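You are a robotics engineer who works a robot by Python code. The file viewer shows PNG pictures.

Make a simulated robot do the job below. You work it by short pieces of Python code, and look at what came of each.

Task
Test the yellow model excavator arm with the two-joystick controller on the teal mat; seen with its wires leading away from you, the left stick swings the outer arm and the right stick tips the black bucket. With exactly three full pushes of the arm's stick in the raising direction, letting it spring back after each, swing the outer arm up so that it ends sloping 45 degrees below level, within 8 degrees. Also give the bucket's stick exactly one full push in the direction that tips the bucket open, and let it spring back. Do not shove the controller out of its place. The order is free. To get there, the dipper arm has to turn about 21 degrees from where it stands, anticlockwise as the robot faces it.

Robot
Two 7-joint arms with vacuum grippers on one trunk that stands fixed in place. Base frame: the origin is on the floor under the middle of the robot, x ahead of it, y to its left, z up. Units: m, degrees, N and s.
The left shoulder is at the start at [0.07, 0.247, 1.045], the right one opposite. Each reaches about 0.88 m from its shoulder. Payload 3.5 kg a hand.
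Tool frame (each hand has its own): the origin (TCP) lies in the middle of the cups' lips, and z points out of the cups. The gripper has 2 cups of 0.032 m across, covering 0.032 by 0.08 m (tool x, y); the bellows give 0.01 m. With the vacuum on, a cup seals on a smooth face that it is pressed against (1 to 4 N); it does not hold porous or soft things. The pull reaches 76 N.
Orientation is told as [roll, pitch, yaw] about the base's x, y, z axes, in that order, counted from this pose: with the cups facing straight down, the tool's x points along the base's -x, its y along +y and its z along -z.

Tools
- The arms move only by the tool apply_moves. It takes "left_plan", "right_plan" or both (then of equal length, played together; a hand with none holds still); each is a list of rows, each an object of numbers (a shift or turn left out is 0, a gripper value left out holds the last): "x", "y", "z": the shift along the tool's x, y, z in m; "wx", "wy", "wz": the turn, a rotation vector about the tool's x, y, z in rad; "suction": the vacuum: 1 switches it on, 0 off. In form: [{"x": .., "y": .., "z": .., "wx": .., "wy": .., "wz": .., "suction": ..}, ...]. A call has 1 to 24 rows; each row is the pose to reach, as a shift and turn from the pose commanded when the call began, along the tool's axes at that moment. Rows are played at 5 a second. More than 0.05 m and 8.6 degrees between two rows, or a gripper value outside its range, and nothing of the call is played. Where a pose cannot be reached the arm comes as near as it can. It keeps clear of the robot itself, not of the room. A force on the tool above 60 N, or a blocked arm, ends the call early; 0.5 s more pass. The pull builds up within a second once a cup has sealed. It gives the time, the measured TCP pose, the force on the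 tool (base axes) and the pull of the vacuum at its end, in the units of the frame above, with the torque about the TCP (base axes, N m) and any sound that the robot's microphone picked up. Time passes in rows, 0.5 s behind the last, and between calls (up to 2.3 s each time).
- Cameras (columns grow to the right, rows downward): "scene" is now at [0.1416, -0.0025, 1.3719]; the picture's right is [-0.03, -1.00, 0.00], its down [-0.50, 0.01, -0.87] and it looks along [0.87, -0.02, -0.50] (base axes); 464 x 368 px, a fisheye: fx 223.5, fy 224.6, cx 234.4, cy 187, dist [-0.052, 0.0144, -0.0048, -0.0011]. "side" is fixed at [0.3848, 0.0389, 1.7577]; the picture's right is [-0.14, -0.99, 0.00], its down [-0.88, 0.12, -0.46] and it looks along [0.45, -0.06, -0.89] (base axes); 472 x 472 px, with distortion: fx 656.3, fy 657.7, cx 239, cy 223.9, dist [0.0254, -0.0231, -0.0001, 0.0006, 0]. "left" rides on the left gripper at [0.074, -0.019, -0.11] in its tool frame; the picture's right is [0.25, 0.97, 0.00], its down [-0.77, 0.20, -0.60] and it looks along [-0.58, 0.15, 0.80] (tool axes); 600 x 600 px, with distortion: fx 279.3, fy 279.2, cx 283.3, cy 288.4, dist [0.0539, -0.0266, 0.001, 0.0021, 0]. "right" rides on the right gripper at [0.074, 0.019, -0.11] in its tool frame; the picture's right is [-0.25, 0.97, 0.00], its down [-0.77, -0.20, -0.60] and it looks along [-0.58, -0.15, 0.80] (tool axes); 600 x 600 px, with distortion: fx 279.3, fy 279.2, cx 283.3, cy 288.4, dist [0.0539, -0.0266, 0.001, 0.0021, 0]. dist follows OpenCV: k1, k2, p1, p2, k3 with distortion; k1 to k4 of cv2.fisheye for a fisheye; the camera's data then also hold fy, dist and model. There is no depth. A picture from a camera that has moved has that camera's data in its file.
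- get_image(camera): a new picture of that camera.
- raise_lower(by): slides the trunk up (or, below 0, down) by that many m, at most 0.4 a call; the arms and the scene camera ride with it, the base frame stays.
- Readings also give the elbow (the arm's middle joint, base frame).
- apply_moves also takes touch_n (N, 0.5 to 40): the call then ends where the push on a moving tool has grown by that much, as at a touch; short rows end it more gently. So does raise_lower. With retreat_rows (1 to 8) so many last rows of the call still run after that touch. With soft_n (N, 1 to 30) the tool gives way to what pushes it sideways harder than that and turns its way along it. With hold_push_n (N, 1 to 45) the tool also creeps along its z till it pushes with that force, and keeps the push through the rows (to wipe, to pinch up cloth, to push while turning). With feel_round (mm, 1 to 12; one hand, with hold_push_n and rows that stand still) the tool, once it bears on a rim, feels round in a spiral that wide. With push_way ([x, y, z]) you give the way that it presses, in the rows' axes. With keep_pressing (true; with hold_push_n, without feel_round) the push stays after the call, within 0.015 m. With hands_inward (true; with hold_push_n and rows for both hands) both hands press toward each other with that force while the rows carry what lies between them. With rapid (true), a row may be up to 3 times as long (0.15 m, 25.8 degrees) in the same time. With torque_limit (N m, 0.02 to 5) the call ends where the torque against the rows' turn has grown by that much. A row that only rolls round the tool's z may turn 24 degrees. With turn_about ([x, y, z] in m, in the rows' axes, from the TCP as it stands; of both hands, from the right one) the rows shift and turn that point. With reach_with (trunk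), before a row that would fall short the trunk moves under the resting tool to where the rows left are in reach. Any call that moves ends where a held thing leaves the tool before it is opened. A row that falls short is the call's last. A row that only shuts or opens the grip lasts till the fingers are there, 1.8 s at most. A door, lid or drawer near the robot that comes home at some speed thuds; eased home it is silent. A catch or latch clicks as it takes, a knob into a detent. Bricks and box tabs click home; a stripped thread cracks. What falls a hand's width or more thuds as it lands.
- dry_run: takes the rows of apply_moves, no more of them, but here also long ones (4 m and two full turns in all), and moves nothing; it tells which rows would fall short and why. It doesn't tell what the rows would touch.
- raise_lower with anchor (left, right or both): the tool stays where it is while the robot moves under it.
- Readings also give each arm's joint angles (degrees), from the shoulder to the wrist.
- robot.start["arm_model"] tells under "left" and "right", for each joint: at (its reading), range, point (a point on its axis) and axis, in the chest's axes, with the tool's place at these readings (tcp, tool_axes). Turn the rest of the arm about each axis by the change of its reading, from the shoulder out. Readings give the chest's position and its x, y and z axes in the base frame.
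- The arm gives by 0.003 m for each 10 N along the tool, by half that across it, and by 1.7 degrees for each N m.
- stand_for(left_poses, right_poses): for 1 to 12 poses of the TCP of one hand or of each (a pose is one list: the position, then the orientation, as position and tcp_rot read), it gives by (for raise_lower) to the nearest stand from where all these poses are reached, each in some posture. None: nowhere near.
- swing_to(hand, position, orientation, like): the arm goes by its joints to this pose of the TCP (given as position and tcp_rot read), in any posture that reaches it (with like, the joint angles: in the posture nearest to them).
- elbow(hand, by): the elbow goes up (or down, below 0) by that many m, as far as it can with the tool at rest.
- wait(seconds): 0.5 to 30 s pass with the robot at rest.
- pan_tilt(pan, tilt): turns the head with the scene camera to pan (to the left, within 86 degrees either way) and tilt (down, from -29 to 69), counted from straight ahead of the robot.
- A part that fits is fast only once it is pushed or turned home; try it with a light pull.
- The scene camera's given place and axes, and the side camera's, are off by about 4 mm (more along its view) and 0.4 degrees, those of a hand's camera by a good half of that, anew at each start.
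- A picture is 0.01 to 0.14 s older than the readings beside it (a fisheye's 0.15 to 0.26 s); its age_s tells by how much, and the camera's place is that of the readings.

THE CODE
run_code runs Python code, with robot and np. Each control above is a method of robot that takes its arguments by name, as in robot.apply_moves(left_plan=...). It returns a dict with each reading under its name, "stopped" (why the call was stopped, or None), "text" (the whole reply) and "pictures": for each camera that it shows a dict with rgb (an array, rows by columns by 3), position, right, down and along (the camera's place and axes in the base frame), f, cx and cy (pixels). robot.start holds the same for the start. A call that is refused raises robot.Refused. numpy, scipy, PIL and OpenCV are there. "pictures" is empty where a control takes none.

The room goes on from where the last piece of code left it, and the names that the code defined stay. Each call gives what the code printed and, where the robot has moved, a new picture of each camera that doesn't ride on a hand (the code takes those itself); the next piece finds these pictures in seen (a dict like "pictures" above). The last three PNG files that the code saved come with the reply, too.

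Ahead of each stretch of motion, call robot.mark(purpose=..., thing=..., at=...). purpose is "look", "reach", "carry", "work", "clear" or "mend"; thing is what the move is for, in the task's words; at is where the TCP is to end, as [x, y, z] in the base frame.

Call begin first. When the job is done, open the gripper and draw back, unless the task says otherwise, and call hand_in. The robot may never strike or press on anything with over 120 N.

Request:
begin()

```text
The code runs in /workdir/runs/start0.
clock: 0.0
left_position: [0.5192, 0.2478, 1.2442]
left_tcp_rot: [-0.1, 0.0, 0.0]
left_force: [-0.2, -0.7, 0.1]
left_torque: [0.0, 0.02, 0.02]
left_pull: 0.0
left_joint angles: [162.9, -4.2, 1.8, 68.3, 38.4, -95.7, -35.3]
left_elbow: [0.2035, 0.2192, 1.376]
right_position: [0.4965, -0.1627, 1.2083]
right_tcp_rot: [0.0, 0.0, 0.0]
right_force: [0.7, 0.4, 0.1]
right_torque: [0.02, -0.03, -0.01]
right_pull: 0.0
right_joint angles: [166.5, -2.2, 20.1, 79.5, 41.2, -86.1, -21.1]
right_elbow: [0.1813, -0.2218, 1.3846]
trunk travel left (down, up): [-0.541, 0.299]
chest position: [-0.0005, 0.0003, 1.0454]
chest axes: [[1.0, -0.0002, -0.0001], [0.0002, 1.0, 0.0], [0.0001, 0.0, 1.0]]
head pan, tilt: [-1.6, 30.0]
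at 0 s; pictures: scene, side
```

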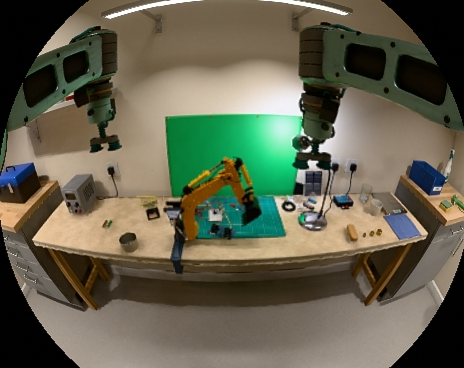

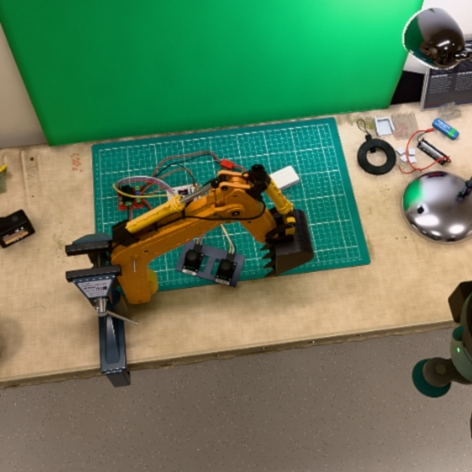

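```python
from PIL import Image
import cv2
print(robot.start.keys())
print(robot.start['arm_model'])
P={}
for c in ['scene','side','left','right']:
    r=robot.get_image(camera=c)
    P[c]=r['pictures'][c]
    print(c,{k:v for k,v in P[c].items() if k!='rgb'})
def crop(p,box,s,name):
    im=Image.fromarray(p['rgb']).crop(box)
    im=im.resize((int(im.width*s),int(im.height*s)),Image.BICUBIC); im.save(name)
crop(P['side'],(60,130,340,330),4,'side.png')
crop(P['scene'],(155,140,295,280),7,'scene.png')
Image.fromarray(np.hstack([P['left']['rgb'],P['right']['rgb']])).save('hands.png')
```

```text
dict_keys(['stopped', 'text', 'clock', 'left_position', 'left_tcp_rot', 'left_force', 'left_torque', 'left_pull', 'left_joint angles', 'left_elbow', 'right_position', 'right_tcp_rot', 'right_force', 'right_torque', 'right_pull', 'right_joint angles', 'right_elbow', 'trunk travel left (down, up)', 'chest position', 'chest axes', 'head pan, tilt', 'pictures', 'arm_model'])
{'left': {'at': [162.88, -4.25, 1.83, 68.28, 38.45, -95.66, -35.32], 'range': [[-66.0, 170.0], [-23.0, 147.0], [-147.0, 147.0], [2.0, 144.0], [-84.0, 84.0], [-115.0, 115.0], [-172.0, 172.0]], 'point': [[0.0699, 0.1742, 0.0001], [0.0699, 0.2467, 0.0001], [0.1013, 0.2387, 0.1022], [0.2044, 0.2192, 0.3314], [0.4567, 0.2029, 0.3821], [0.5198, 0.2475, 0.3898], [0.5199, 0.2475, 0.3348]], 'axis': [[0.0, -1.0, 0.0], [-0.9557, 0.0, 0.2943], [-0.2935, 0.0741, -0.9531], [0.0523, 0.9967, 0.0614], [-0.0806, -0.057, 0.9951], [0.5779, -0.8161, 0.0], [-0.0002, -0.0001, 1.0]], 'slides': [False, False, False, False, False, False, False], 'tcp': [0.5199, 0.2475, 0.1998], 'tool_axes': [[-1.0, 0.0002, -0.0002], [0.0002, 1.0, 0.0001], [0.0002, 0.0001, -1.0]]}, 'right': {'at': [166.48, -2.19, 20.13, 79.47, 41.22, -86.1, -21.05], 'range':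 [[-66.0, 170.0], [-23.0, 147.0], [-147.0, 147.0], [2.0, 144.0], [-84.0, 84.0], [-115.0, 115.0], [-172.0, 172.0]], 'point': [[0.0699, -0.1742, 0.0001], [0.0699, -0.2467, 0.0001], [0.0949, -0.2426, 0.1042], [0.1816, -0.2224, 0.34], [0.4235, -0.1349, 0.358], [0.4958, -0.1627, 0.3527], [0.4959, -0.1627, 0.2977]], 'axis': [[0.0, -1.0, 0.0], [0.9723, 0.0, -0.2337], [0.2335, 0.0382, 0.9716], [-0.3429, 0.9383, 0.0456], [-0.0632, 0.0254, -0.9977], [-0.3596, -0.9331, -0.0009], [0.0003, 0.0009, -1.0]], 'slides': [False, False, False, False, False, False, False], 'tcp': [0.4959, -0.1626, 0.1627], 'tool_axes': [[-1.0, 0.0004, -0.0003], [0.0004, 1.0, 0.0009], [0.0003, 0.0009, -1.0]]}}
scene {'position': array([ 0.1416, -0.0025,  1.3719]), 'right': array([-0.028 , -0.9996,  0.    ]), 'down': array([-0.4998,  0.014 , -0.866 ]), 'along': array([ 0.8657, -0.0243, -0.5   ]), 'f': 223.5, 'cx': 234.4, 'cy': 187.0, 'fy': 224.6, 'dist': array([-0.052 ,  0.0144, -0.0048, -0.0011]), 'model': 'fisheye', 'age_s': 0.175}
side {'position': array([0.3848, 0.0389, 1.7577]), 'right': array([-0.1354, -0.9908,  0.    ]), 'down': array([-0.8808,  0.1204, -0.4578]), 'along': array([ 0.4536, -0.062 , -0.889 ]), 'f': 656.3, 'cx': 239.0, 'cy': 223.9, 'fy': 657.7, 'dist': array([ 0.0254, -0.0231, -0.0001,  0.0006,  0.    ]), 'model': 'radial', 'age_s': 0.13}
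left {'position': array([0.4463, 0.2286, 1.3535]), 'right': array([-2.537e-01,  9.673e-01, -2.000e-04]), 'down': array([0.7703, 0.2022, 0.6047]), 'along': array([ 0.585 ,  0.1533, -0.7964]), 'f': 279.3, 'cx': 283.3, 'cy': 288.4, 'fy': 279.2, 'dist': array([ 0.0539, -0.0266,  0.001 ,  0.0021,  0.    ]), 'model': 'radial', 'age_s': 0.121}
right {'position': array([ 0.4224, -0.1438,  1.3175]), 'right': array([0.2526, 0.9675, 0.0031]), 'down': array([ 0.7702, -0.2031,  0.6045]), 'along': array([ 0.5855, -0.1503, -0.7966]), 'f': 279.3, 'cx': 283.3, 'cy': 288.4, 'fy': 279.2, 'dist': array([ 0.0539, -0.0266,  0.001 ,  0.0021,  0.    ]), 'model': 'radial', 'age_s': 0.107}
at 0 s; pictures: side.png, scene.png, hands.png
```

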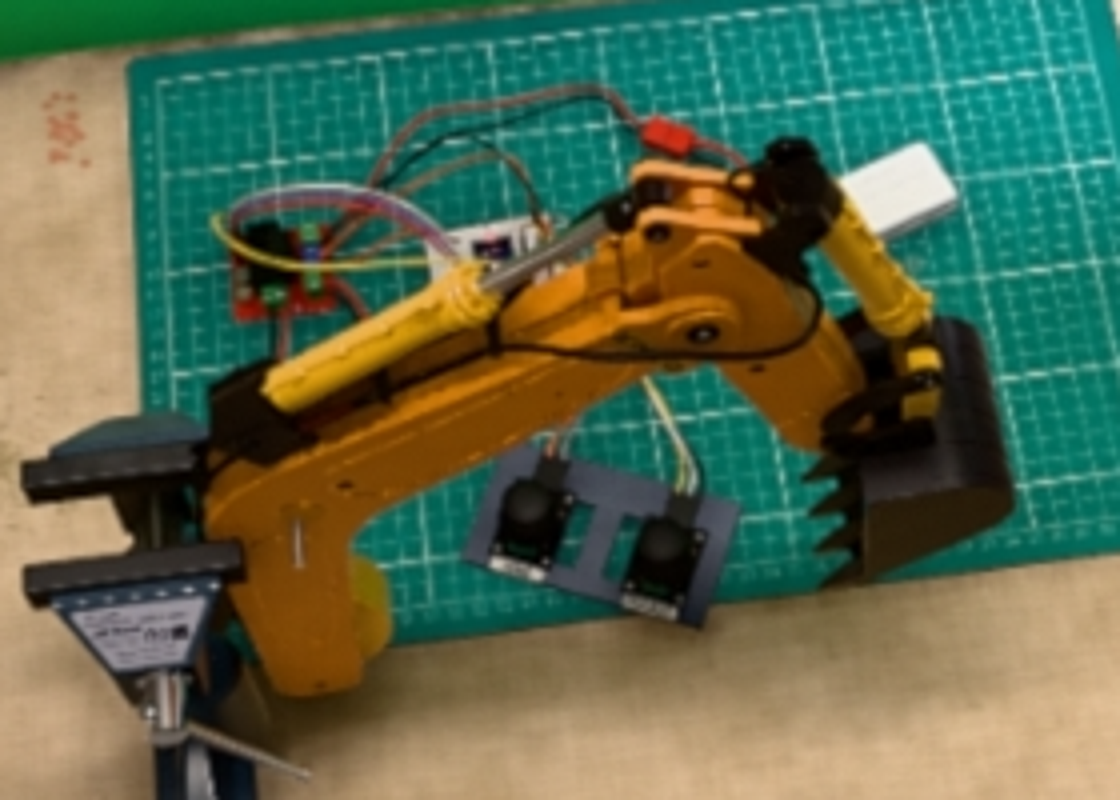

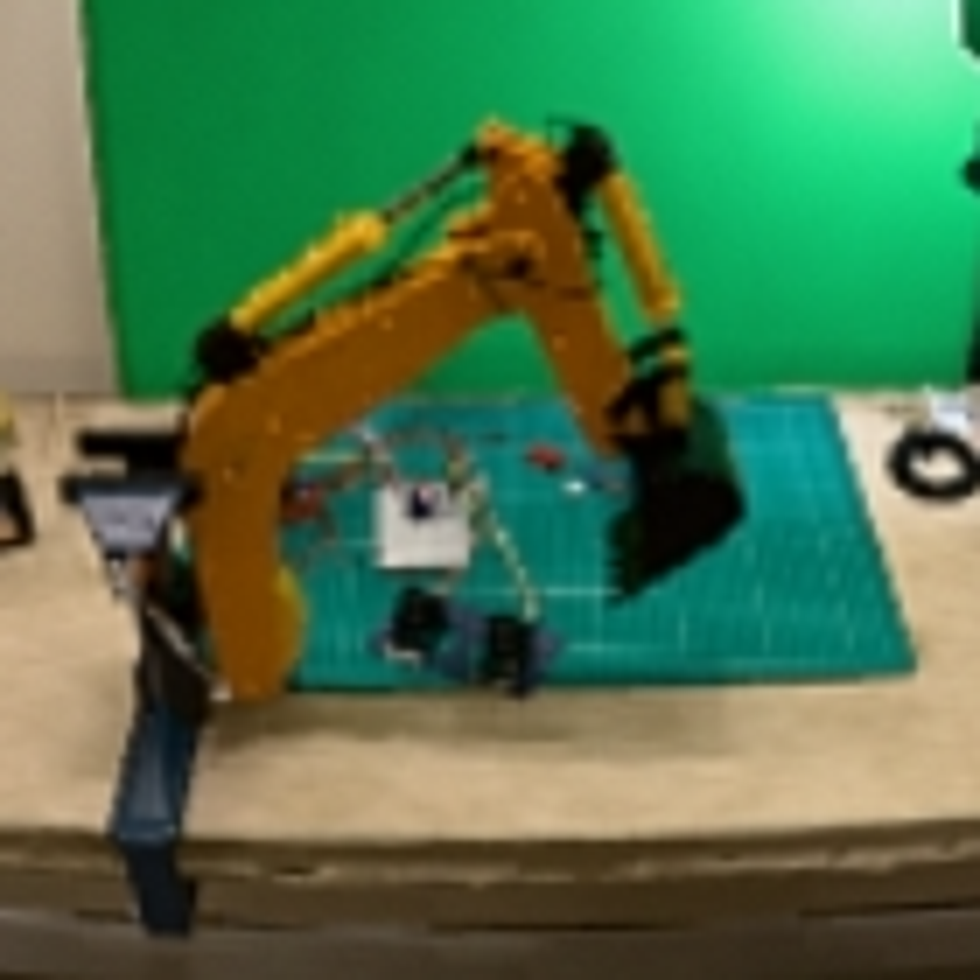

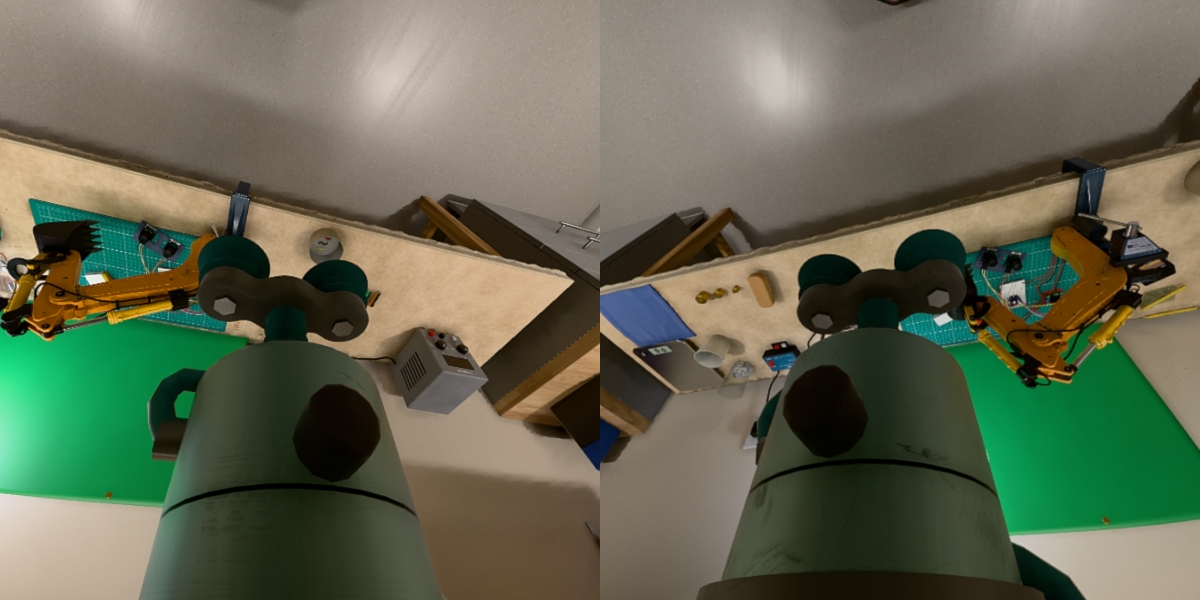

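```python
def ray(p,uv):
    K=np.array([[p['f'],0,p['cx']],[0,p['fy'],p['cy']],[0,0,1.]])
    pt=np.array(uv,float).reshape(-1,1,2)
    if p['model']=='fisheye': n=cv2.fisheye.undistortPoints(pt,K,np.array(p['dist'],float))
    else: n=cv2.undistortPoints(pt,K,np.array(p['dist'],float))
    n=n.reshape(2)
    d=p['right']*n[0]+p['down']*n[1]+p['along']
    return np.array(p['position']),d/np.linalg.norm(d)
def proj(p,X):
    X=np.array(X,float).reshape(-1,3)-p['position']
    c=np.stack([X@p['right'],X@p['down'],X@p['along']],1)
    K=np.array([[p['f'],0,p['cx']],[0,p['fy'],p['cy']],[0,0,1.]])
    if p['model']=='fisheye': o,_=cv2.fisheye.projectPoints(c.reshape(-1,1,3),np.zeros(3),np.zeros(3),K,np.array(p['dist'],float))
    else: o,_=cv2.projectPoints(c.reshape(-1,1,3),np.zeros(3),np.zeros(3),K,np.array(p['dist'],float))
    return o.reshape(-1,2)
def tri(obs):
    A=np.zeros((3,3));b=np.zeros(3)
    for p,uv in obs:
        o,d=ray(p,uv);M=np.eye(3)-np.outer(d,d);A+=M;b+=M@o
    X=np.linalg.solve(A,b)
    return X,[np.round(proj(p,X)[0]-uv,1) for p,uv in obs]
def onz(p,uv,z):
    o,d=ray(p,uv);return o+d*(z-o[2])/d[2]
from PIL import ImageDraw
def gcrop(p,box,s,name=None,step=10,marks=None,gamma=1.0):
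    a=p['rgb']
    if gamma!=1: a=(255*(a/255.)**gamma).astype(np.uint8)
    im=Image.fromarray(a).crop(box)
    im=im.resize((int(im.width*s),int(im.height*s)),Image.BICUBIC)
    d=ImageDraw.Draw(im)
    for x in range((box[0]//step+1)*step,box[2],step):
        X=(x-box[0]+.5)*s; d.line([X,0,X,8],fill=(255,0,0)); d.text((X+2,8),str(x),fill=(255,255,0))
        for y in range((box[1]//step+1)*step,box[3],step):
            Y=(y-box[1]+.5)*s; d.ellipse([X-1,Y-1,X+1,Y+1],fill=(255,0,255))
    for y in range((box[1]//step+1)*step,box[3],step):
        Y=(y-box[1]+.5)*s; d.line([0,Y,8,Y],fill=(255,0,0)); d.text((10,Y-5),str(y),fill=(255,255,0))
    if marks is not None:
        for u,v in marks:
            X=(u-box[0]+.5)*s;Y=(v-box[1]+.5)*s
            d.line([X-5,Y,X+5,Y],fill=(255,0,0));d.line([X,Y-5,X,Y+5],fill=(255,0,0))
    if name: im.save(name)
    return im
def avg(c,n=8):
    ps=[robot.get_image(camera=c)['pictures'][c] for i in range(n)]
    p=dict(ps[-1]);p['rgb']=np.mean([q['rgb'] for q in ps],0).round().astype(np.uint8);return p
for c in P: P[c]=avg(c)
gcrop(P['side'],(165,225,260,300),11,'side.png',gamma=.6)
gcrop(P['left'],(115,200,205,280),11,'left.png',gamma=.6)
gcrop(P['right'],(355,225,445,305),11,'right.png',gamma=.6)
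```

```text
at 0 s; pictures: side.png, left.png, right.png
```

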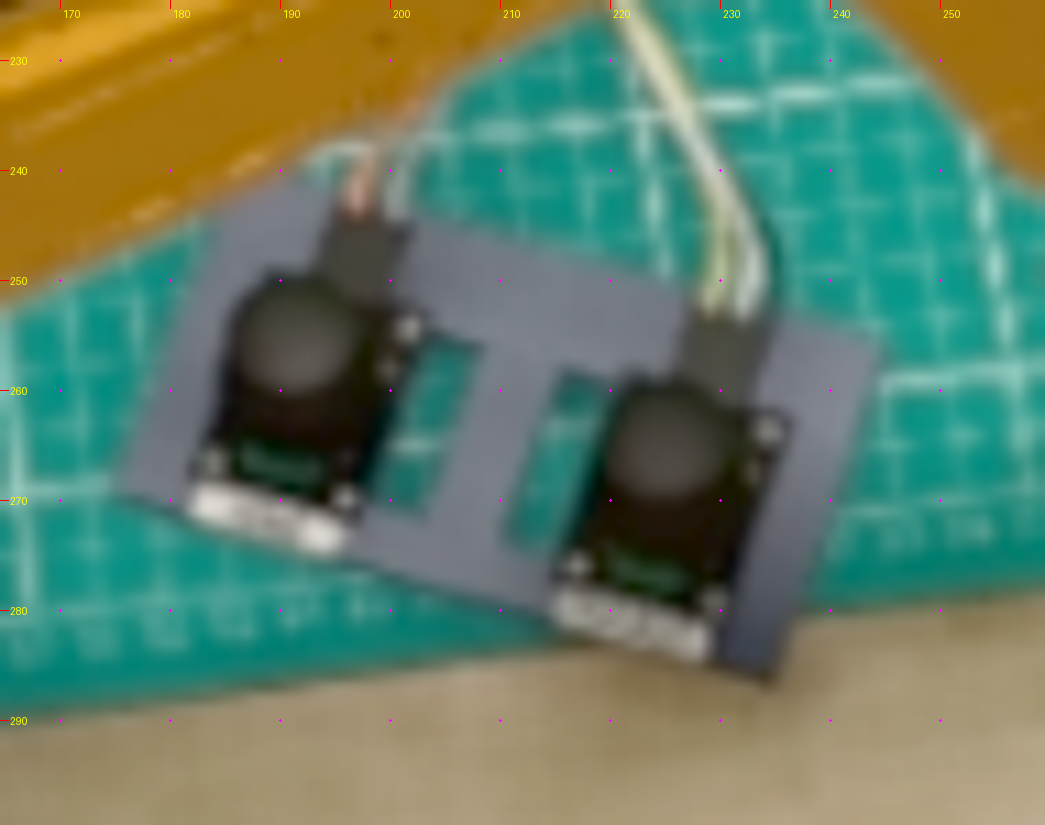

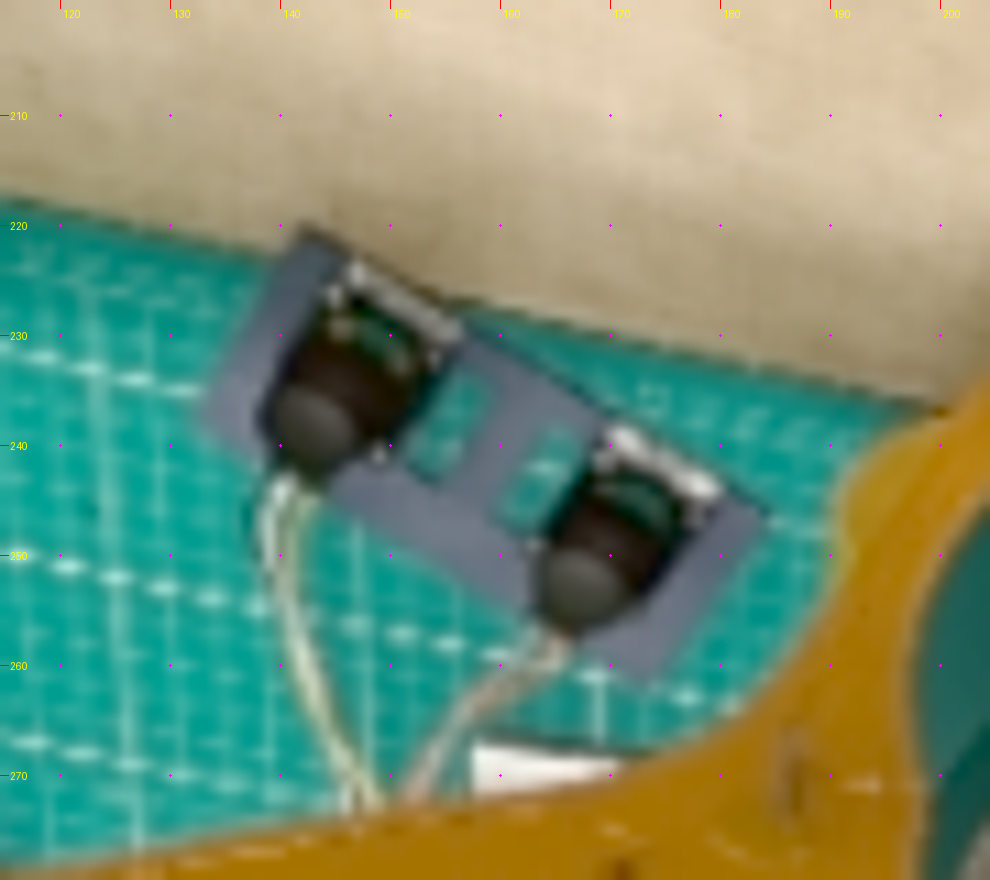

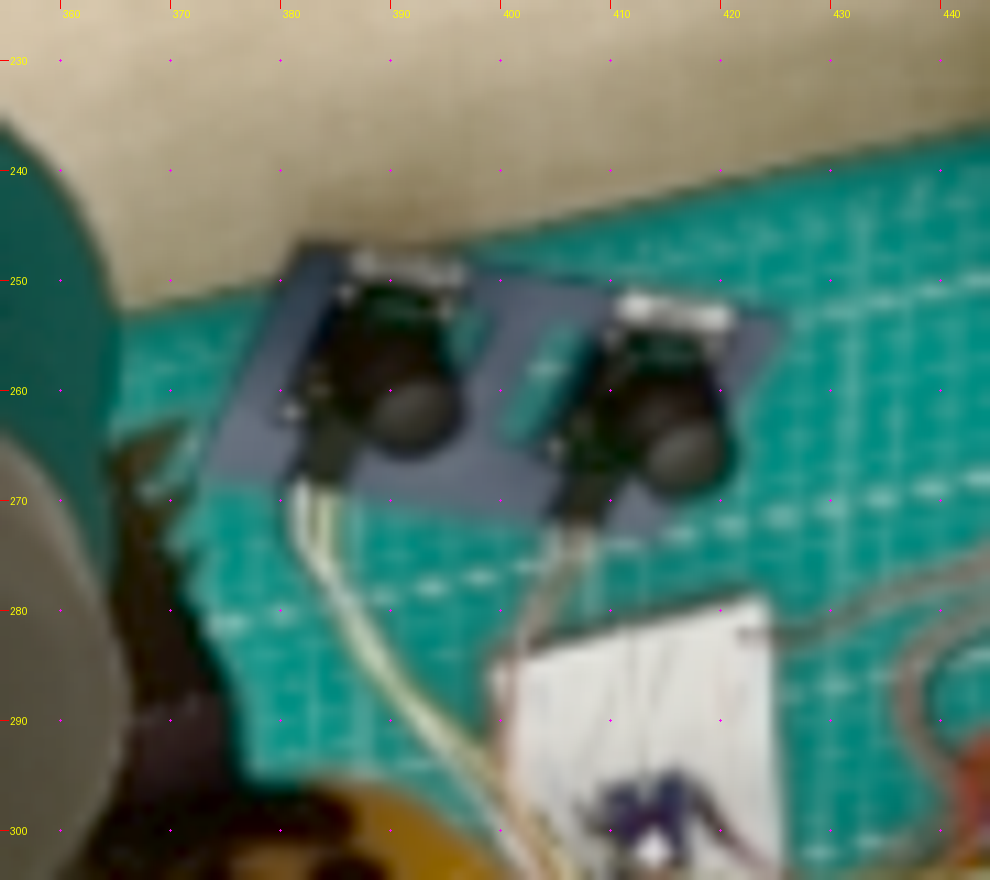

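```python
S,L,R,C=P['side'],P['left'],P['right'],P['scene']
pts={
'nearR':[(S,(234.8,286.3)),(L,(142,220)),(R,(381.7,246.7))],
'nearL':[(S,(174.7,269.3)),(L,(184.5,246.3)),(R,(426.2,253.3))],
'farR':[(S,(245,256)),(L,(132,238)),(R,(372.5,267.8))],
'farL':[(L,(173.3,262.5)),(R,(414,273.3))],
'capL':[(S,(191.3,255.3)),(L,(167.2,252.7)),(R,(416.7,266))],
'capR':[(S,(225,265)),(L,(143.2,238.5)),(R,(392,262.2))],
}
for k,o in pts.items(): print(k,*tri(o))
gcrop(S,(90,150,330,320),5,'side.png',gamma=.6)
gcrop(L,(0,200,240,360),5,'left.png',gamma=.6)
gcrop(R,(350,200,590,400),5,'right.png',gamma=.6)
```

```text
nearR [ 0.77635459 -0.00830253  0.76292443] [array([0.4, 2.4]), array([0.6, 0.6]), array([-0.3,  1.4])]
nearL [0.8182293  0.08555253 0.76478381] [array([0.3, 2.5]), array([0.6, 0.6]), array([-0.5,  1.5])]
farR [ 0.82743589 -0.03190201  0.76374183] [array([0.2, 2.1]), array([0.6, 0.4]), array([-0.4,  1.3])]
farL [0.86535926 0.06108422 0.76683421] [array([ 0.3, -1. ]), array([0.1, 1. ])]
capL [0.82679433 0.05550213 0.79301008] [array([0.3, 2.4]), array([0.7, 0.4]), array([-0.4,  1.6])]
capR [0.80342958 0.00415028 0.79217188] [array([0.1, 2.2]), array([0.6, 0.2]), array([-0.4,  1.6])]
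at 0 s; pictures: side.png, left.png, right.png
```

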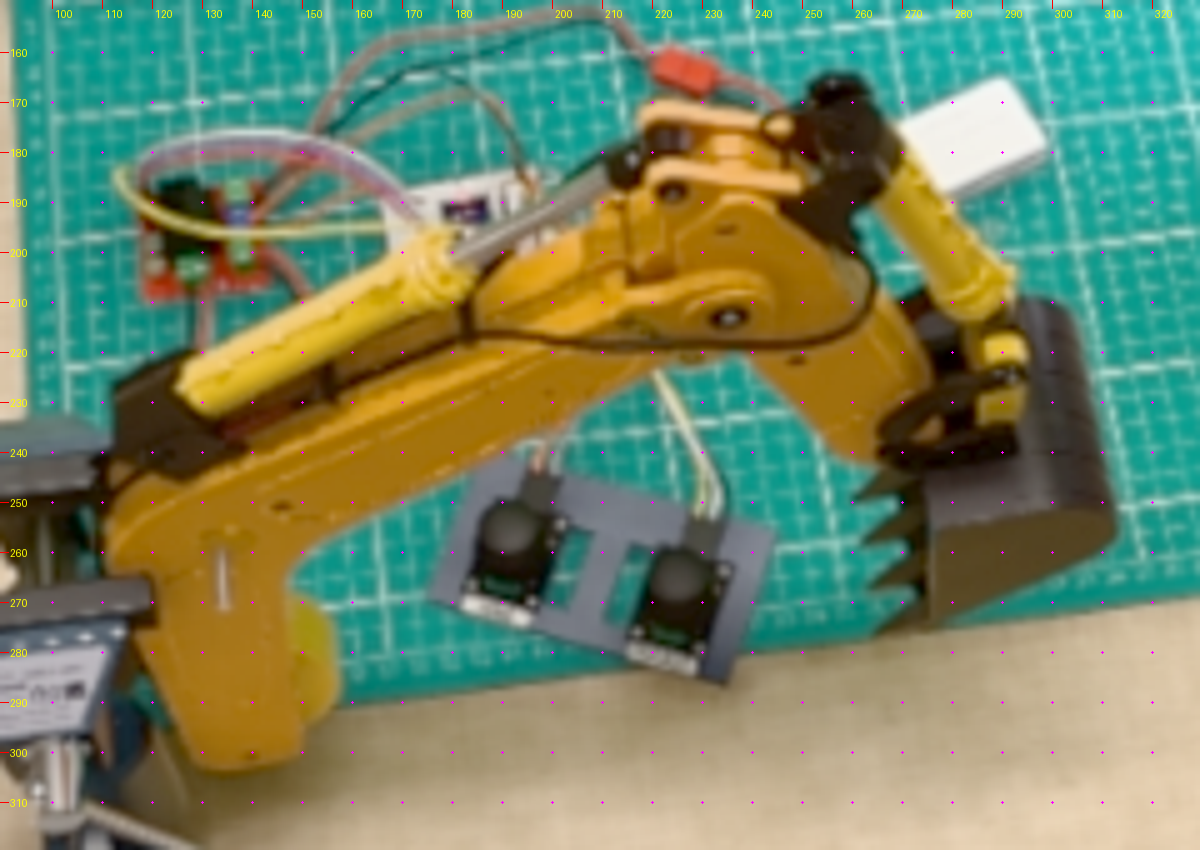

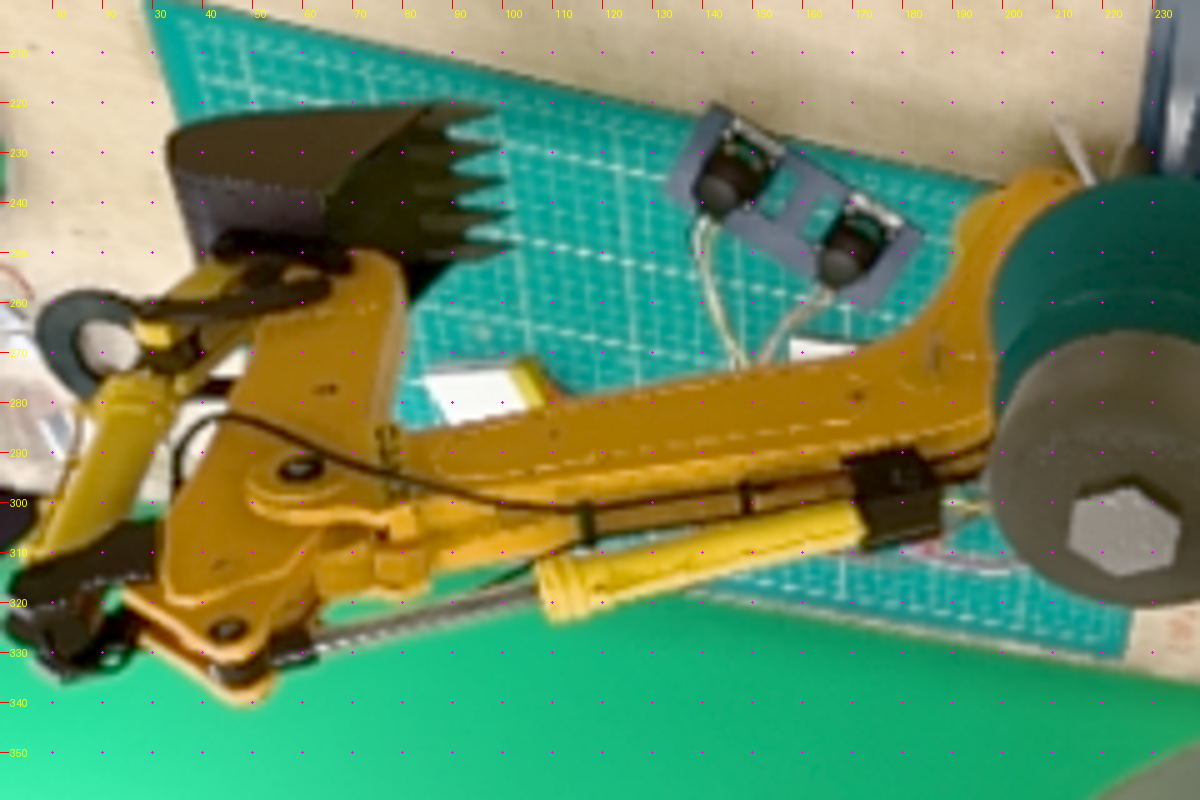

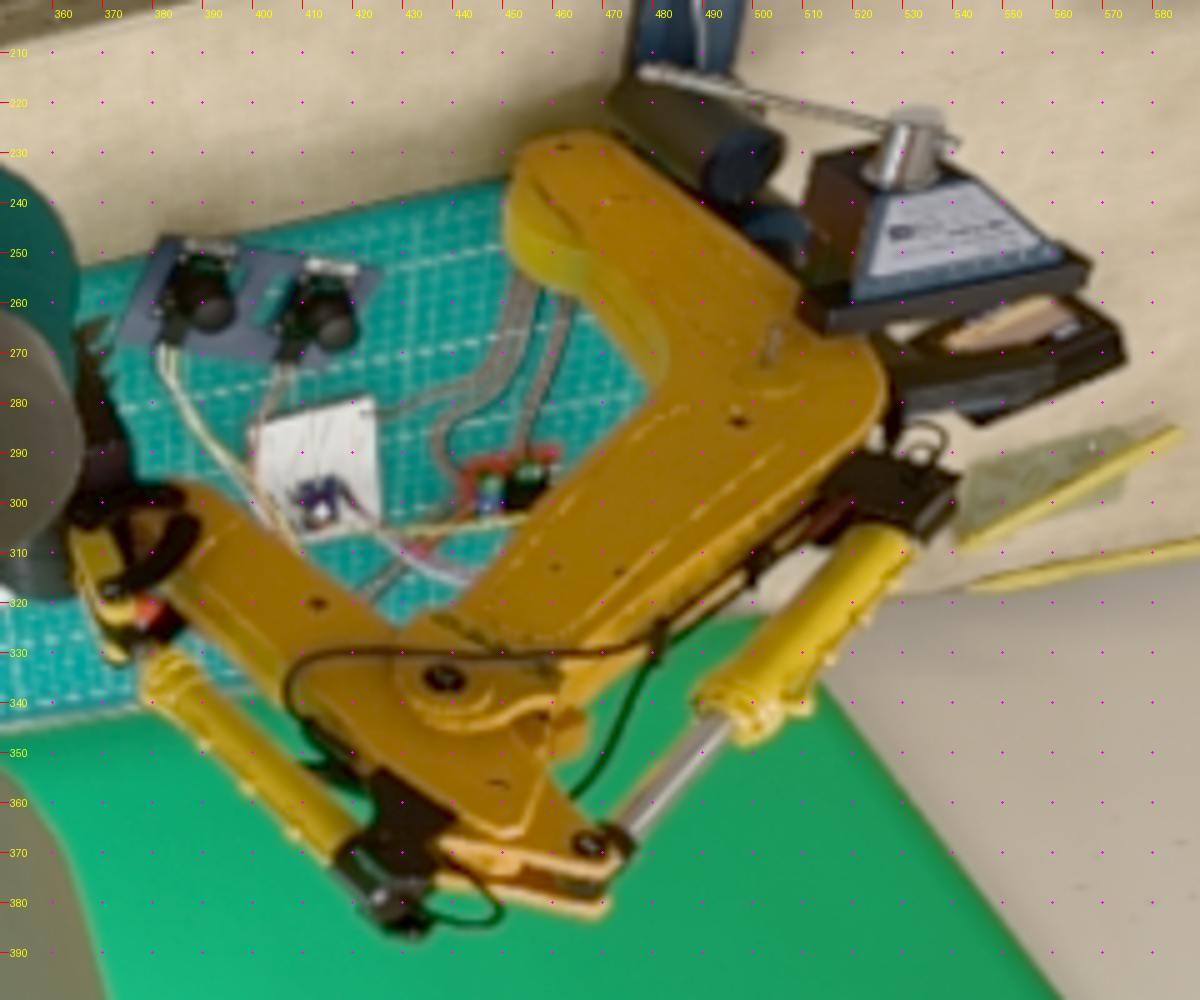

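```python
pts2={
'pivot':[(S,(235.5,212.8)),(L,(59.7,293.3)),(R,(438.5,335.3))],
'rodpin':[(S,(224,187.8)),(L,(45,325.3)),(R,(467.5,368.5))],
'hole_d':[(S,(249,221.5)),(L,(64.7,277.3)),(R,(413.3,320))],
'hole_d2':[(S,(235,195.3)),(L,(44,312.3)),(R,(449.3,356))],
'hole_b':[(S,(146,250.7)),(L,(171,278.7)),(R,(497.3,283.8))],
'hole_b2':[(S,(140,300.7)),(L,(211,236)),(R,(462.3,229))],
'toothnear':[(S,(263.5,276.5)),(L,(99,221.5))],
'toothfar':[(S,(260,249)),(L,(103,249))],
'bucketback':[(S,(312.5,254)),(L,(33,229))],
'linkpin':[(S,(291,237)),(L,(28,261))],
'pin':[(S,(134,271.5)),(L,(186.5,266)),(R,(505,264))],
'matNL':[(S,(370,263)),(L,(28,199))],
}
for k,o in pts2.items(): print(k,*tri(o))
gcrop(C,(160,145,280,280),8,'scene.png',gamma=.6)
gcrop(L,(150,200,450,500),3,'left.png',gamma=.6,step=20)
gcrop(R,(150,200,450,500),3,'right.png',gamma=.6,step=20)
```

```text
pivot [ 0.76190528 -0.00854737  1.04294277] [array([0.2, 2.4]), array([1.2, 0.6]), array([-0.6,  1.9])]
rodpin [0.76901169 0.00366382 1.09516996] [array([0.3, 2.3]), array([1.4, 0.4]), array([-0.6,  2. ])]
hole_d [ 0.7686292  -0.0268527   1.00137447] [array([0.2, 2.6]), array([1.2, 0.5]), array([-0.6,  2. ])]
hole_d2 [ 0.76766606 -0.00886413  1.07548828] [array([0.2, 2.8]), array([1.7, 0.3]), array([-0.7,  2.6])]
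hole_b [0.76641875 0.11286965 0.95767526] [array([-0.2,  2.4]), array([0.5, 0.4]), array([-0.9,  1.8])]
hole_b2 [0.76475843 0.14482393 0.78267343] [array([-0.5,  2.5]), array([0.2, 0.3]), array([-0.8,  1.7])]
toothnear [ 0.75128134 -0.04924787  0.8539935 ] [array([0.9, 1.6]), array([0.5, 1.5])]
toothfar [ 0.80020631 -0.04756982  0.86014293] [array([-1.5, -2.2]), array([-0.9, -1.9])]
bucketback [ 0.74826506 -0.11470534  0.9245445 ] [array([0.4, 0.7]), array([0.3, 0.7])]
linkpin [ 0.74803061 -0.07616006  0.99886106] [array([-1.7, -2.5]), array([-1.4, -2.6])]
pin [0.74784536 0.1325617  0.93668852] [array([0.1, 2.3]), array([0.6, 0.2]), array([-0.7,  2. ])]
matNL [ 0.78870268 -0.2349699   0.76473973] [array([0.5, 0.9]), array([0.3, 0.9])]
at 0 s; pictures: scene.png, left.png, right.png
```

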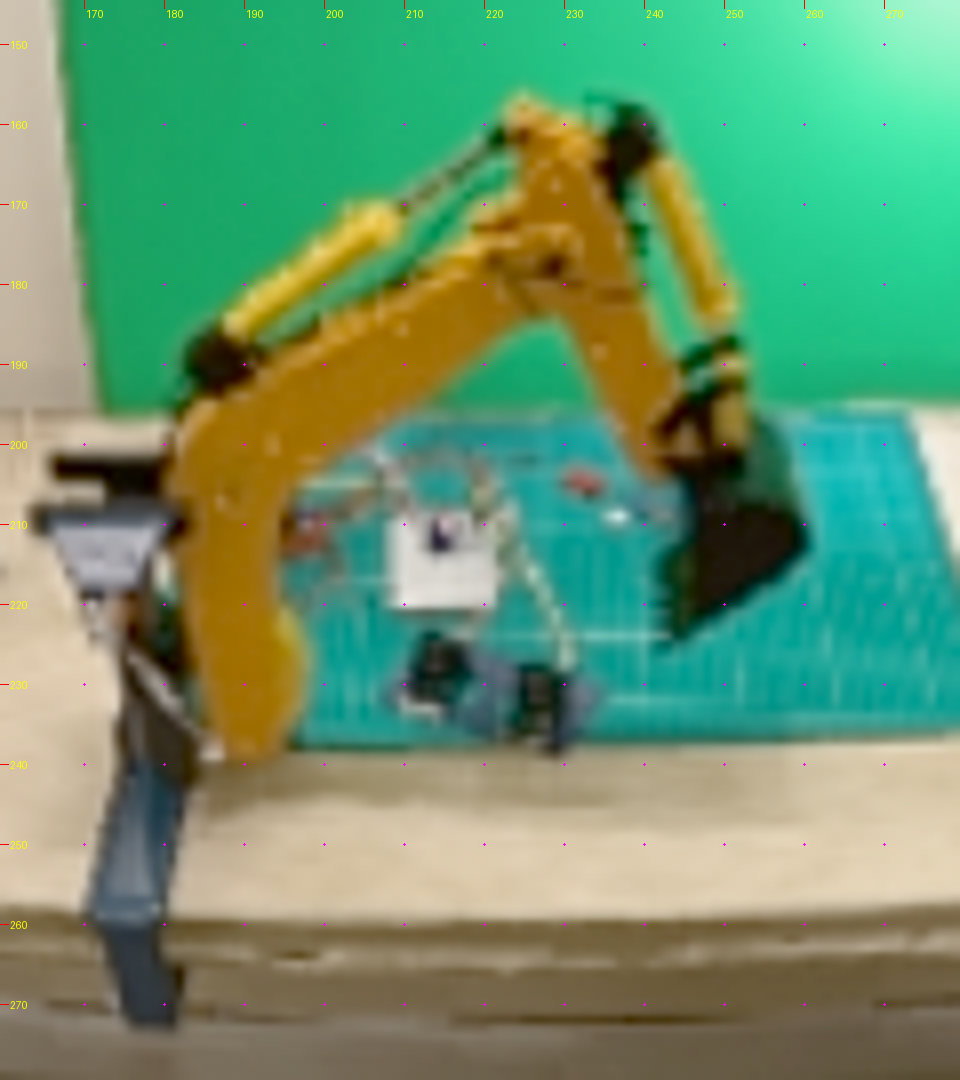

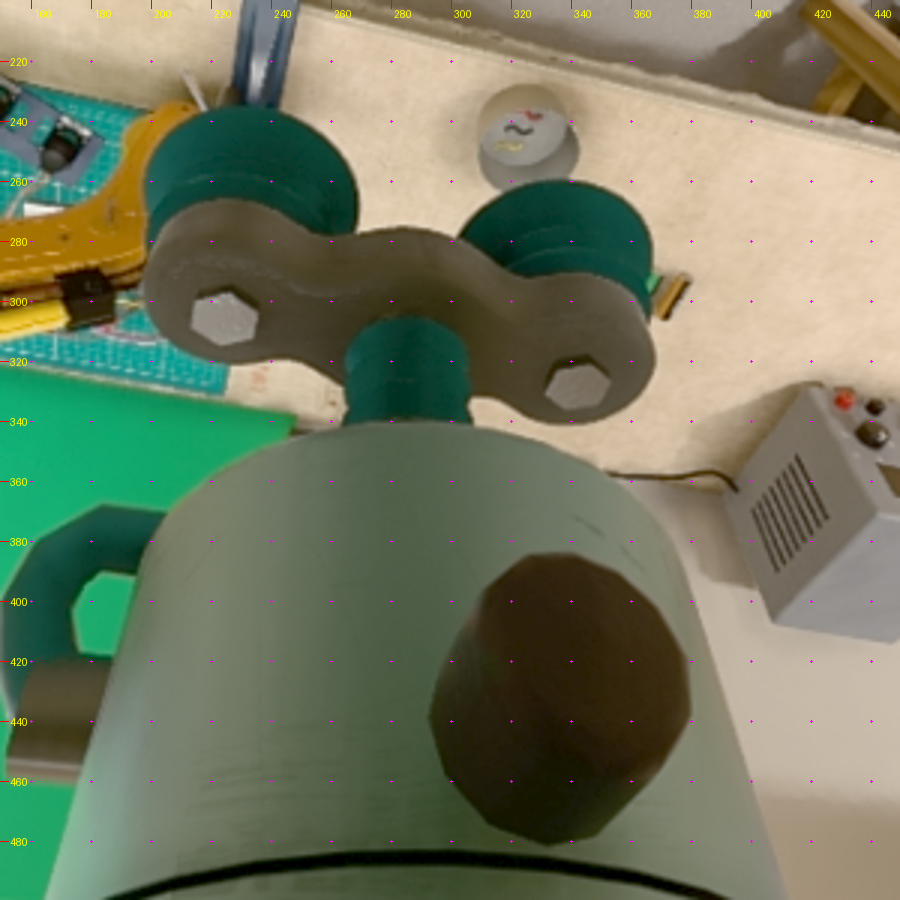

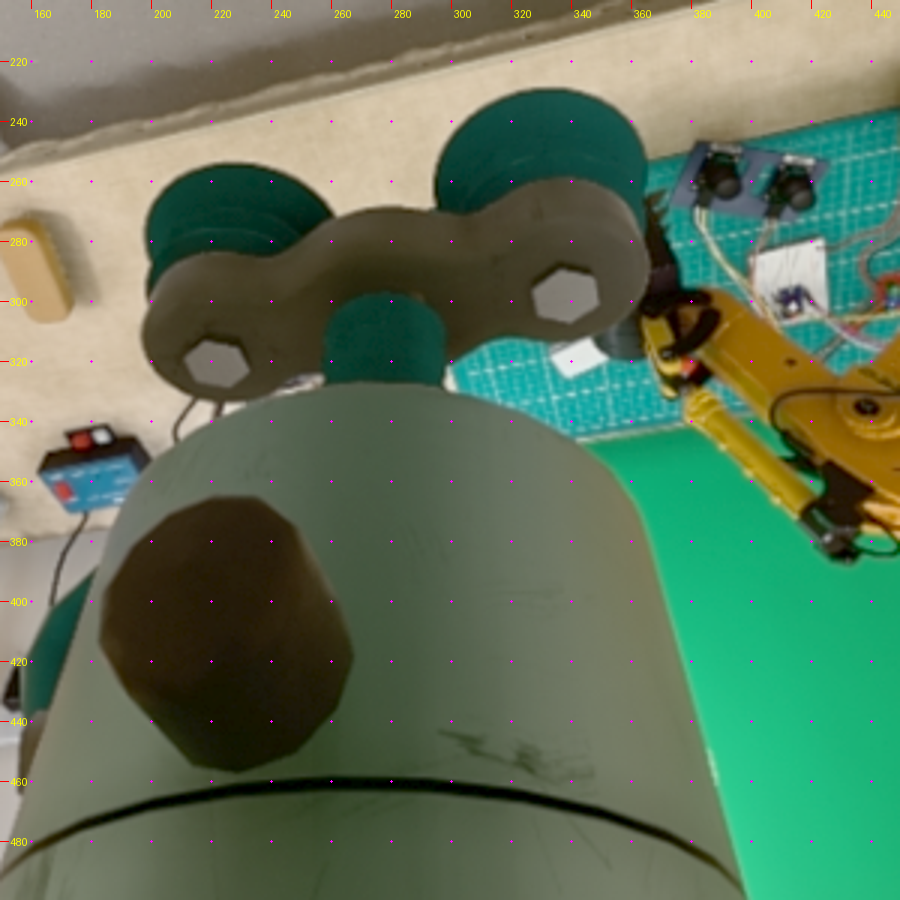

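```python
a=gcrop(C,(60,20,140,165),7,gamma=.6); b=gcrop(C,(280,20,370,180),7,gamma=.6)
im=Image.new('RGB',(a.width+b.width,b.height)); im.paste(a,(0,0)); im.paste(b,(a.width,0)); im.save('scene.png')
gcrop(S,(40,220,200,400),6,'side.png',gamma=.6)
gcrop(R,(440,140,600,300),6,'right.png',gamma=.6)
```

```text
at 0 s; pictures: scene.png, side.png, right.png
```

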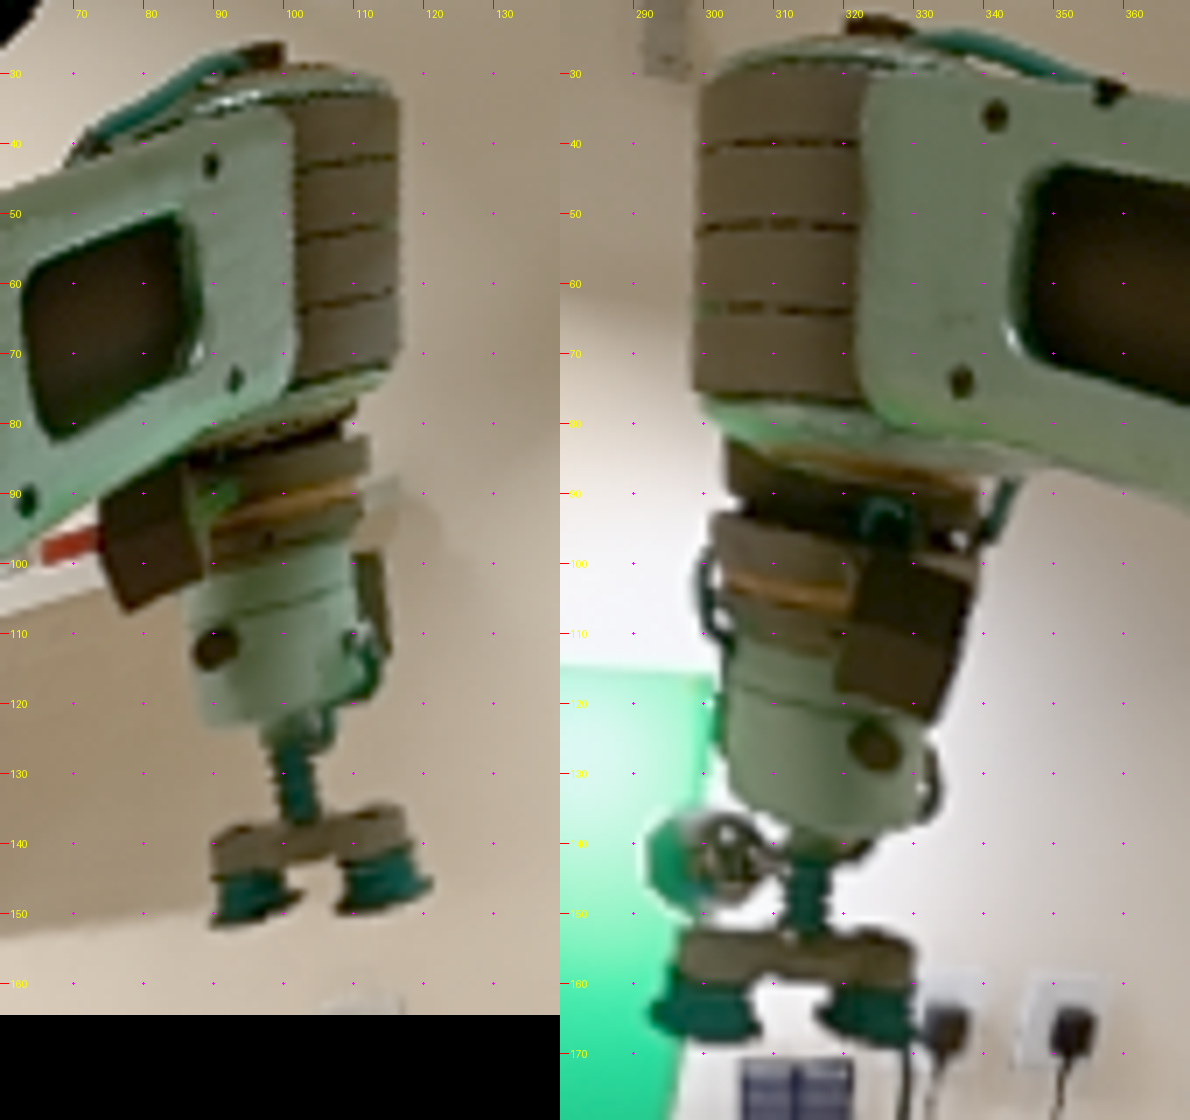

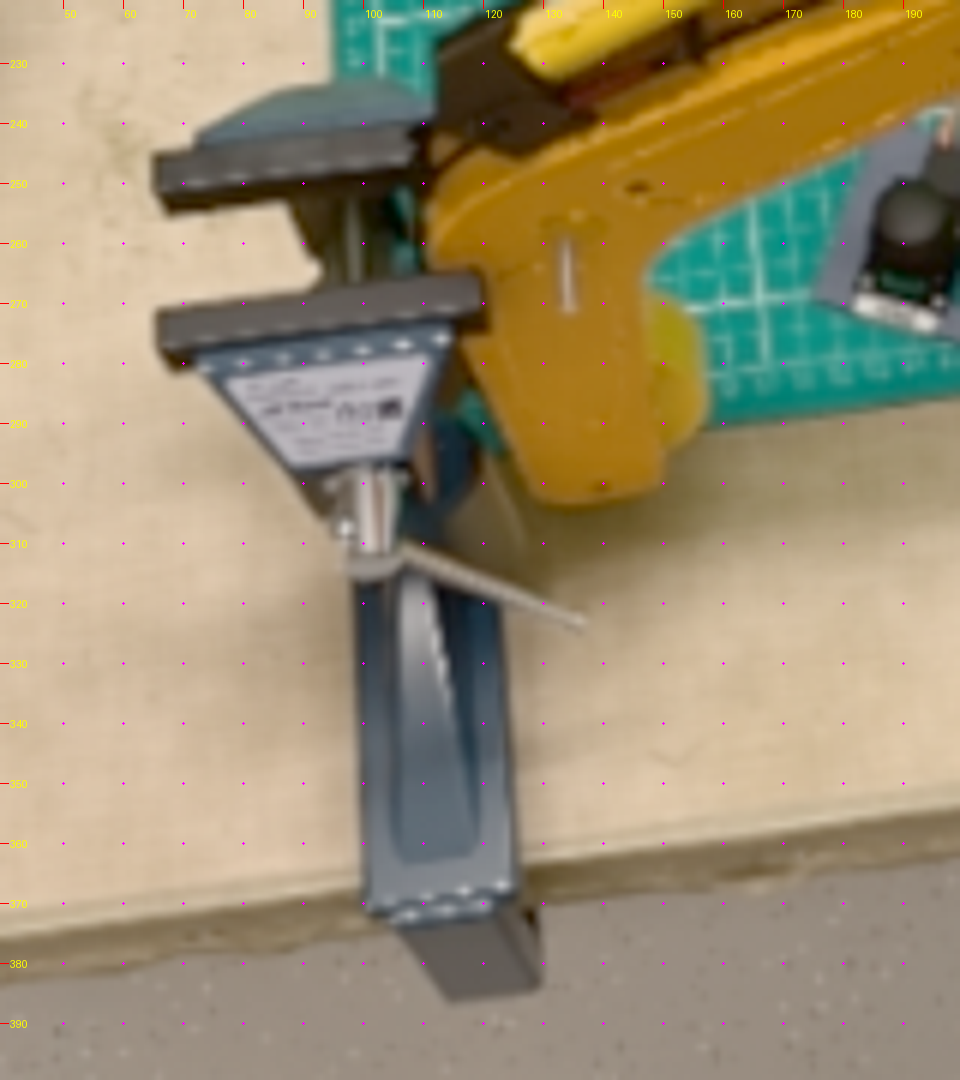

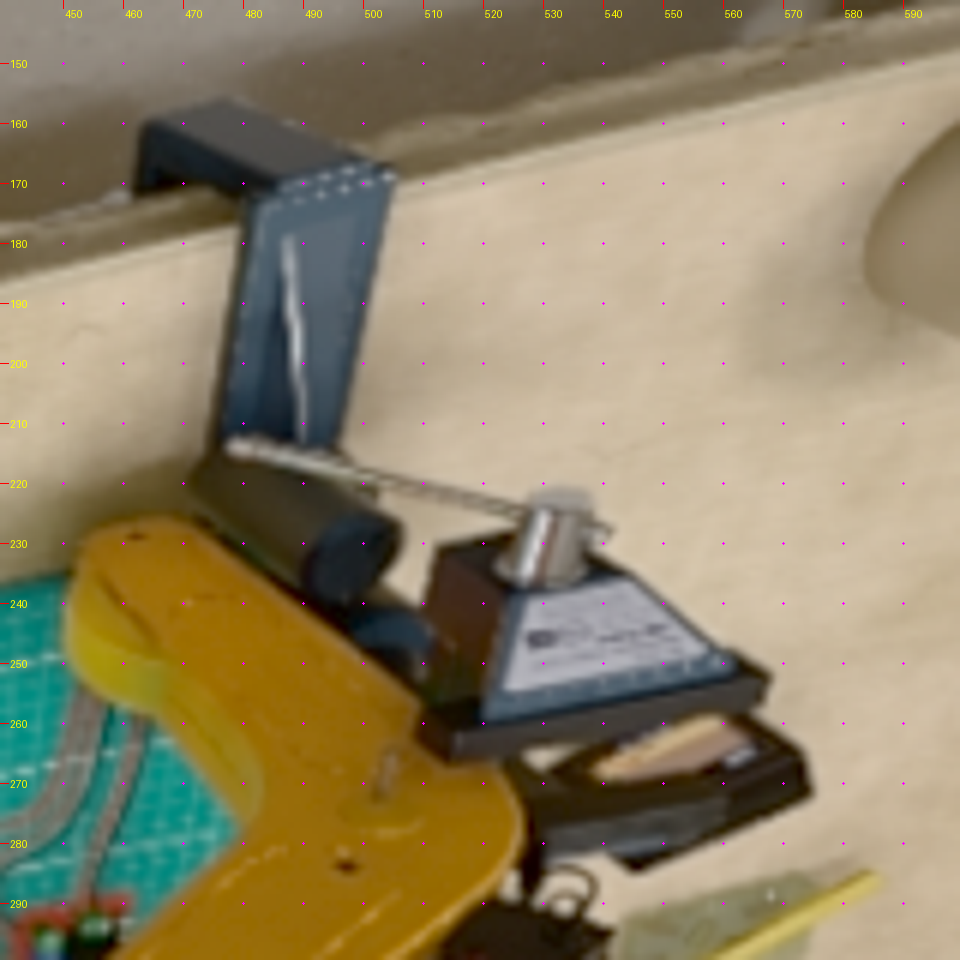

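```python
from scipy.spatial.transform import Rotation as Rot
from scipy.optimize import least_squares
print('handle',tri([(S,(136,323)),(R,(478,213.5)),(L,(211,223))]))
print('screw',tri([(S,(101,314)),(R,(533,222))]))
print('edge',onz(S,(160,359),.76),onz(R,(560,161),.76))
def onx(p,uv,x):
    o,d=ray(p,uv);return o+d*(x-o[0])/d[0]
print('scene pivot',proj(C,[0.7619,-0.0085,1.043]))
for uv in [(195,238),(198,226),(194.5,218),(194.5,207),(197,203),(224,185),(229,184),(239,203),(245,207),(243,226),(260,212),(258,200)]:
    print(uv,onx(C,uv,.767).round(3))
R0=np.diag([-1.,1,-1])
def rpy2R(r): return Rot.from_euler('xyz',r,degrees=True).as_matrix()@R0
def R2rpy(M): return Rot.from_matrix(M@R0.T).as_euler('xyz',degrees=True)
def toolR(head,tilt,roll):
    return Rot.from_euler('z',head,degrees=True).as_matrix()@Rot.from_euler('y',-tilt,degrees=True).as_matrix()@R0@Rot.from_euler('z',roll,degrees=True).as_matrix()
AM=robot.start['arm_model']
def fk(h,q,cz=1.0454):
    m=AM[h];T=np.eye(3);t=np.zeros(3);pts=[]
    for i in range(7):
        p=np.array(m['point'][i]);a=np.array(m['axis'][i]);a=a/np.linalg.norm(a)
        pts.append(T@p+t)
        Ri=Rot.from_rotvec(a*np.radians(q[i]-m['at'][i])).as_matrix()
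        t=t+T@(p-Ri@p);T=T@Ri
    c=np.array([0,0,cz])
    return T@np.array(m['tcp'])+t+c,T@np.array(m['tool_axes']).T,np.array(pts)+c
def ik(h,pos,M,q0,cz=1.0454,w=1e-4):
    rg=np.array(AM[h]['range'])
    def f(q):
        p,T,_=fk(h,q,cz)
        return np.r_[p-pos,.2*Rot.from_matrix(T@M.T).as_rotvec(),w*np.radians(q-q0)]
    s=least_squares(f,np.clip(q0,rg[:,0]+1,rg[:,1]-1),bounds=(rg[:,0],rg[:,1]))
    return s.x,np.linalg.norm(s.fun[:6])
capL=np.array([.8268,.0555,.793]);capR=np.array([.8034,.0042,.7925])
for h in ['left','right']:
  for head,tilt,roll in [(0,45,-35),(0,55,-35),(10,45,-35),(10,55,-35),(-10,45,-35),(-10,55,-35),(0,35,-35)]:
    M=toolR(head,tilt,roll)
    dn=np.array([0,0,-1.]);e=dn-M[:,2]*(dn@M[:,2]);e/=np.linalg.norm(e)
    off=M[:,1]*.024+e*.016
    ps=[list(capL+d-off)+list(R2rpy(M)) for d in [np.array([.02,-.01,0]),np.array([-.02,.01,0])]]+[list(capR+np.array([-.02,0,0])-off)+list(R2rpy(M))]
    r=robot.stand_for(**{h+'_poses':ps})
    print(h,head,tilt,roll,off.round(3),r['text'])
```

```text
handle (array([0.71512648, 0.14800753, 0.82066941]), [array([0.2, 2.8]), array([-0.7,  1.8]), array([0.4, 0.7])])
screw (array([0.70870139, 0.18746171, 0.89588277]), [array([-0.9,  2.5]), array([-1.2,  2.2])])
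edge [0.67830909 0.12199107 0.76      ] [0.67744055 0.31190068 0.76      ]
scene pivot [[230.77986815 178.91115907]]
(195, 238) [0.767 0.131 0.788]
(198, 226) [0.767 0.113 0.849]
(194.5, 218) [0.767 0.122 0.886]
(194.5, 207) [0.767 0.117 0.934]
(197, 203) [0.767 0.107 0.95 ]
(224, 185) [0.767 0.013 1.019]
(229, 184) [ 0.767 -0.003  1.022]
(239, 203) [ 0.767 -0.036  0.948]
(245, 207) [ 0.767 -0.056  0.931]
(243, 226) [ 0.767 -0.051  0.847]
(260, 212) [ 0.767 -0.11   0.909]
(258, 200) [ 0.767 -0.1    0.959]
left 0 45 -35 [-0.021  0.02  -0.021] by: None
left 0 55 -35 [-0.017  0.02  -0.024] by: None
left 10 45 -35 [-0.024  0.016 -0.021] by: None
left 10 55 -35 [-0.02   0.016 -0.024] by: None
left -10 45 -35 [-0.017  0.023 -0.021] by: None
left -10 55 -35 [-0.013  0.022 -0.024] by: None
left 0 35 -35 [-0.024  0.02  -0.017] by: None
right 0 45 -35 [-0.021  0.02  -0.021] by: None
right 0 55 -35 [-0.017  0.02  -0.024] by: None
right 10 45 -35 [-0.024  0.016 -0.021] by: None
right 10 55 -35 [-0.02   0.016 -0.024] by: None
right -10 45 -35 [-0.017  0.023 -0.021] by: None
right -10 55 -35 [-0.013  0.022 -0.024] by: None
right 0 35 -35 [-0.024  0.02  -0.017] by: None
at 0 s; pictures: scene, side
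```

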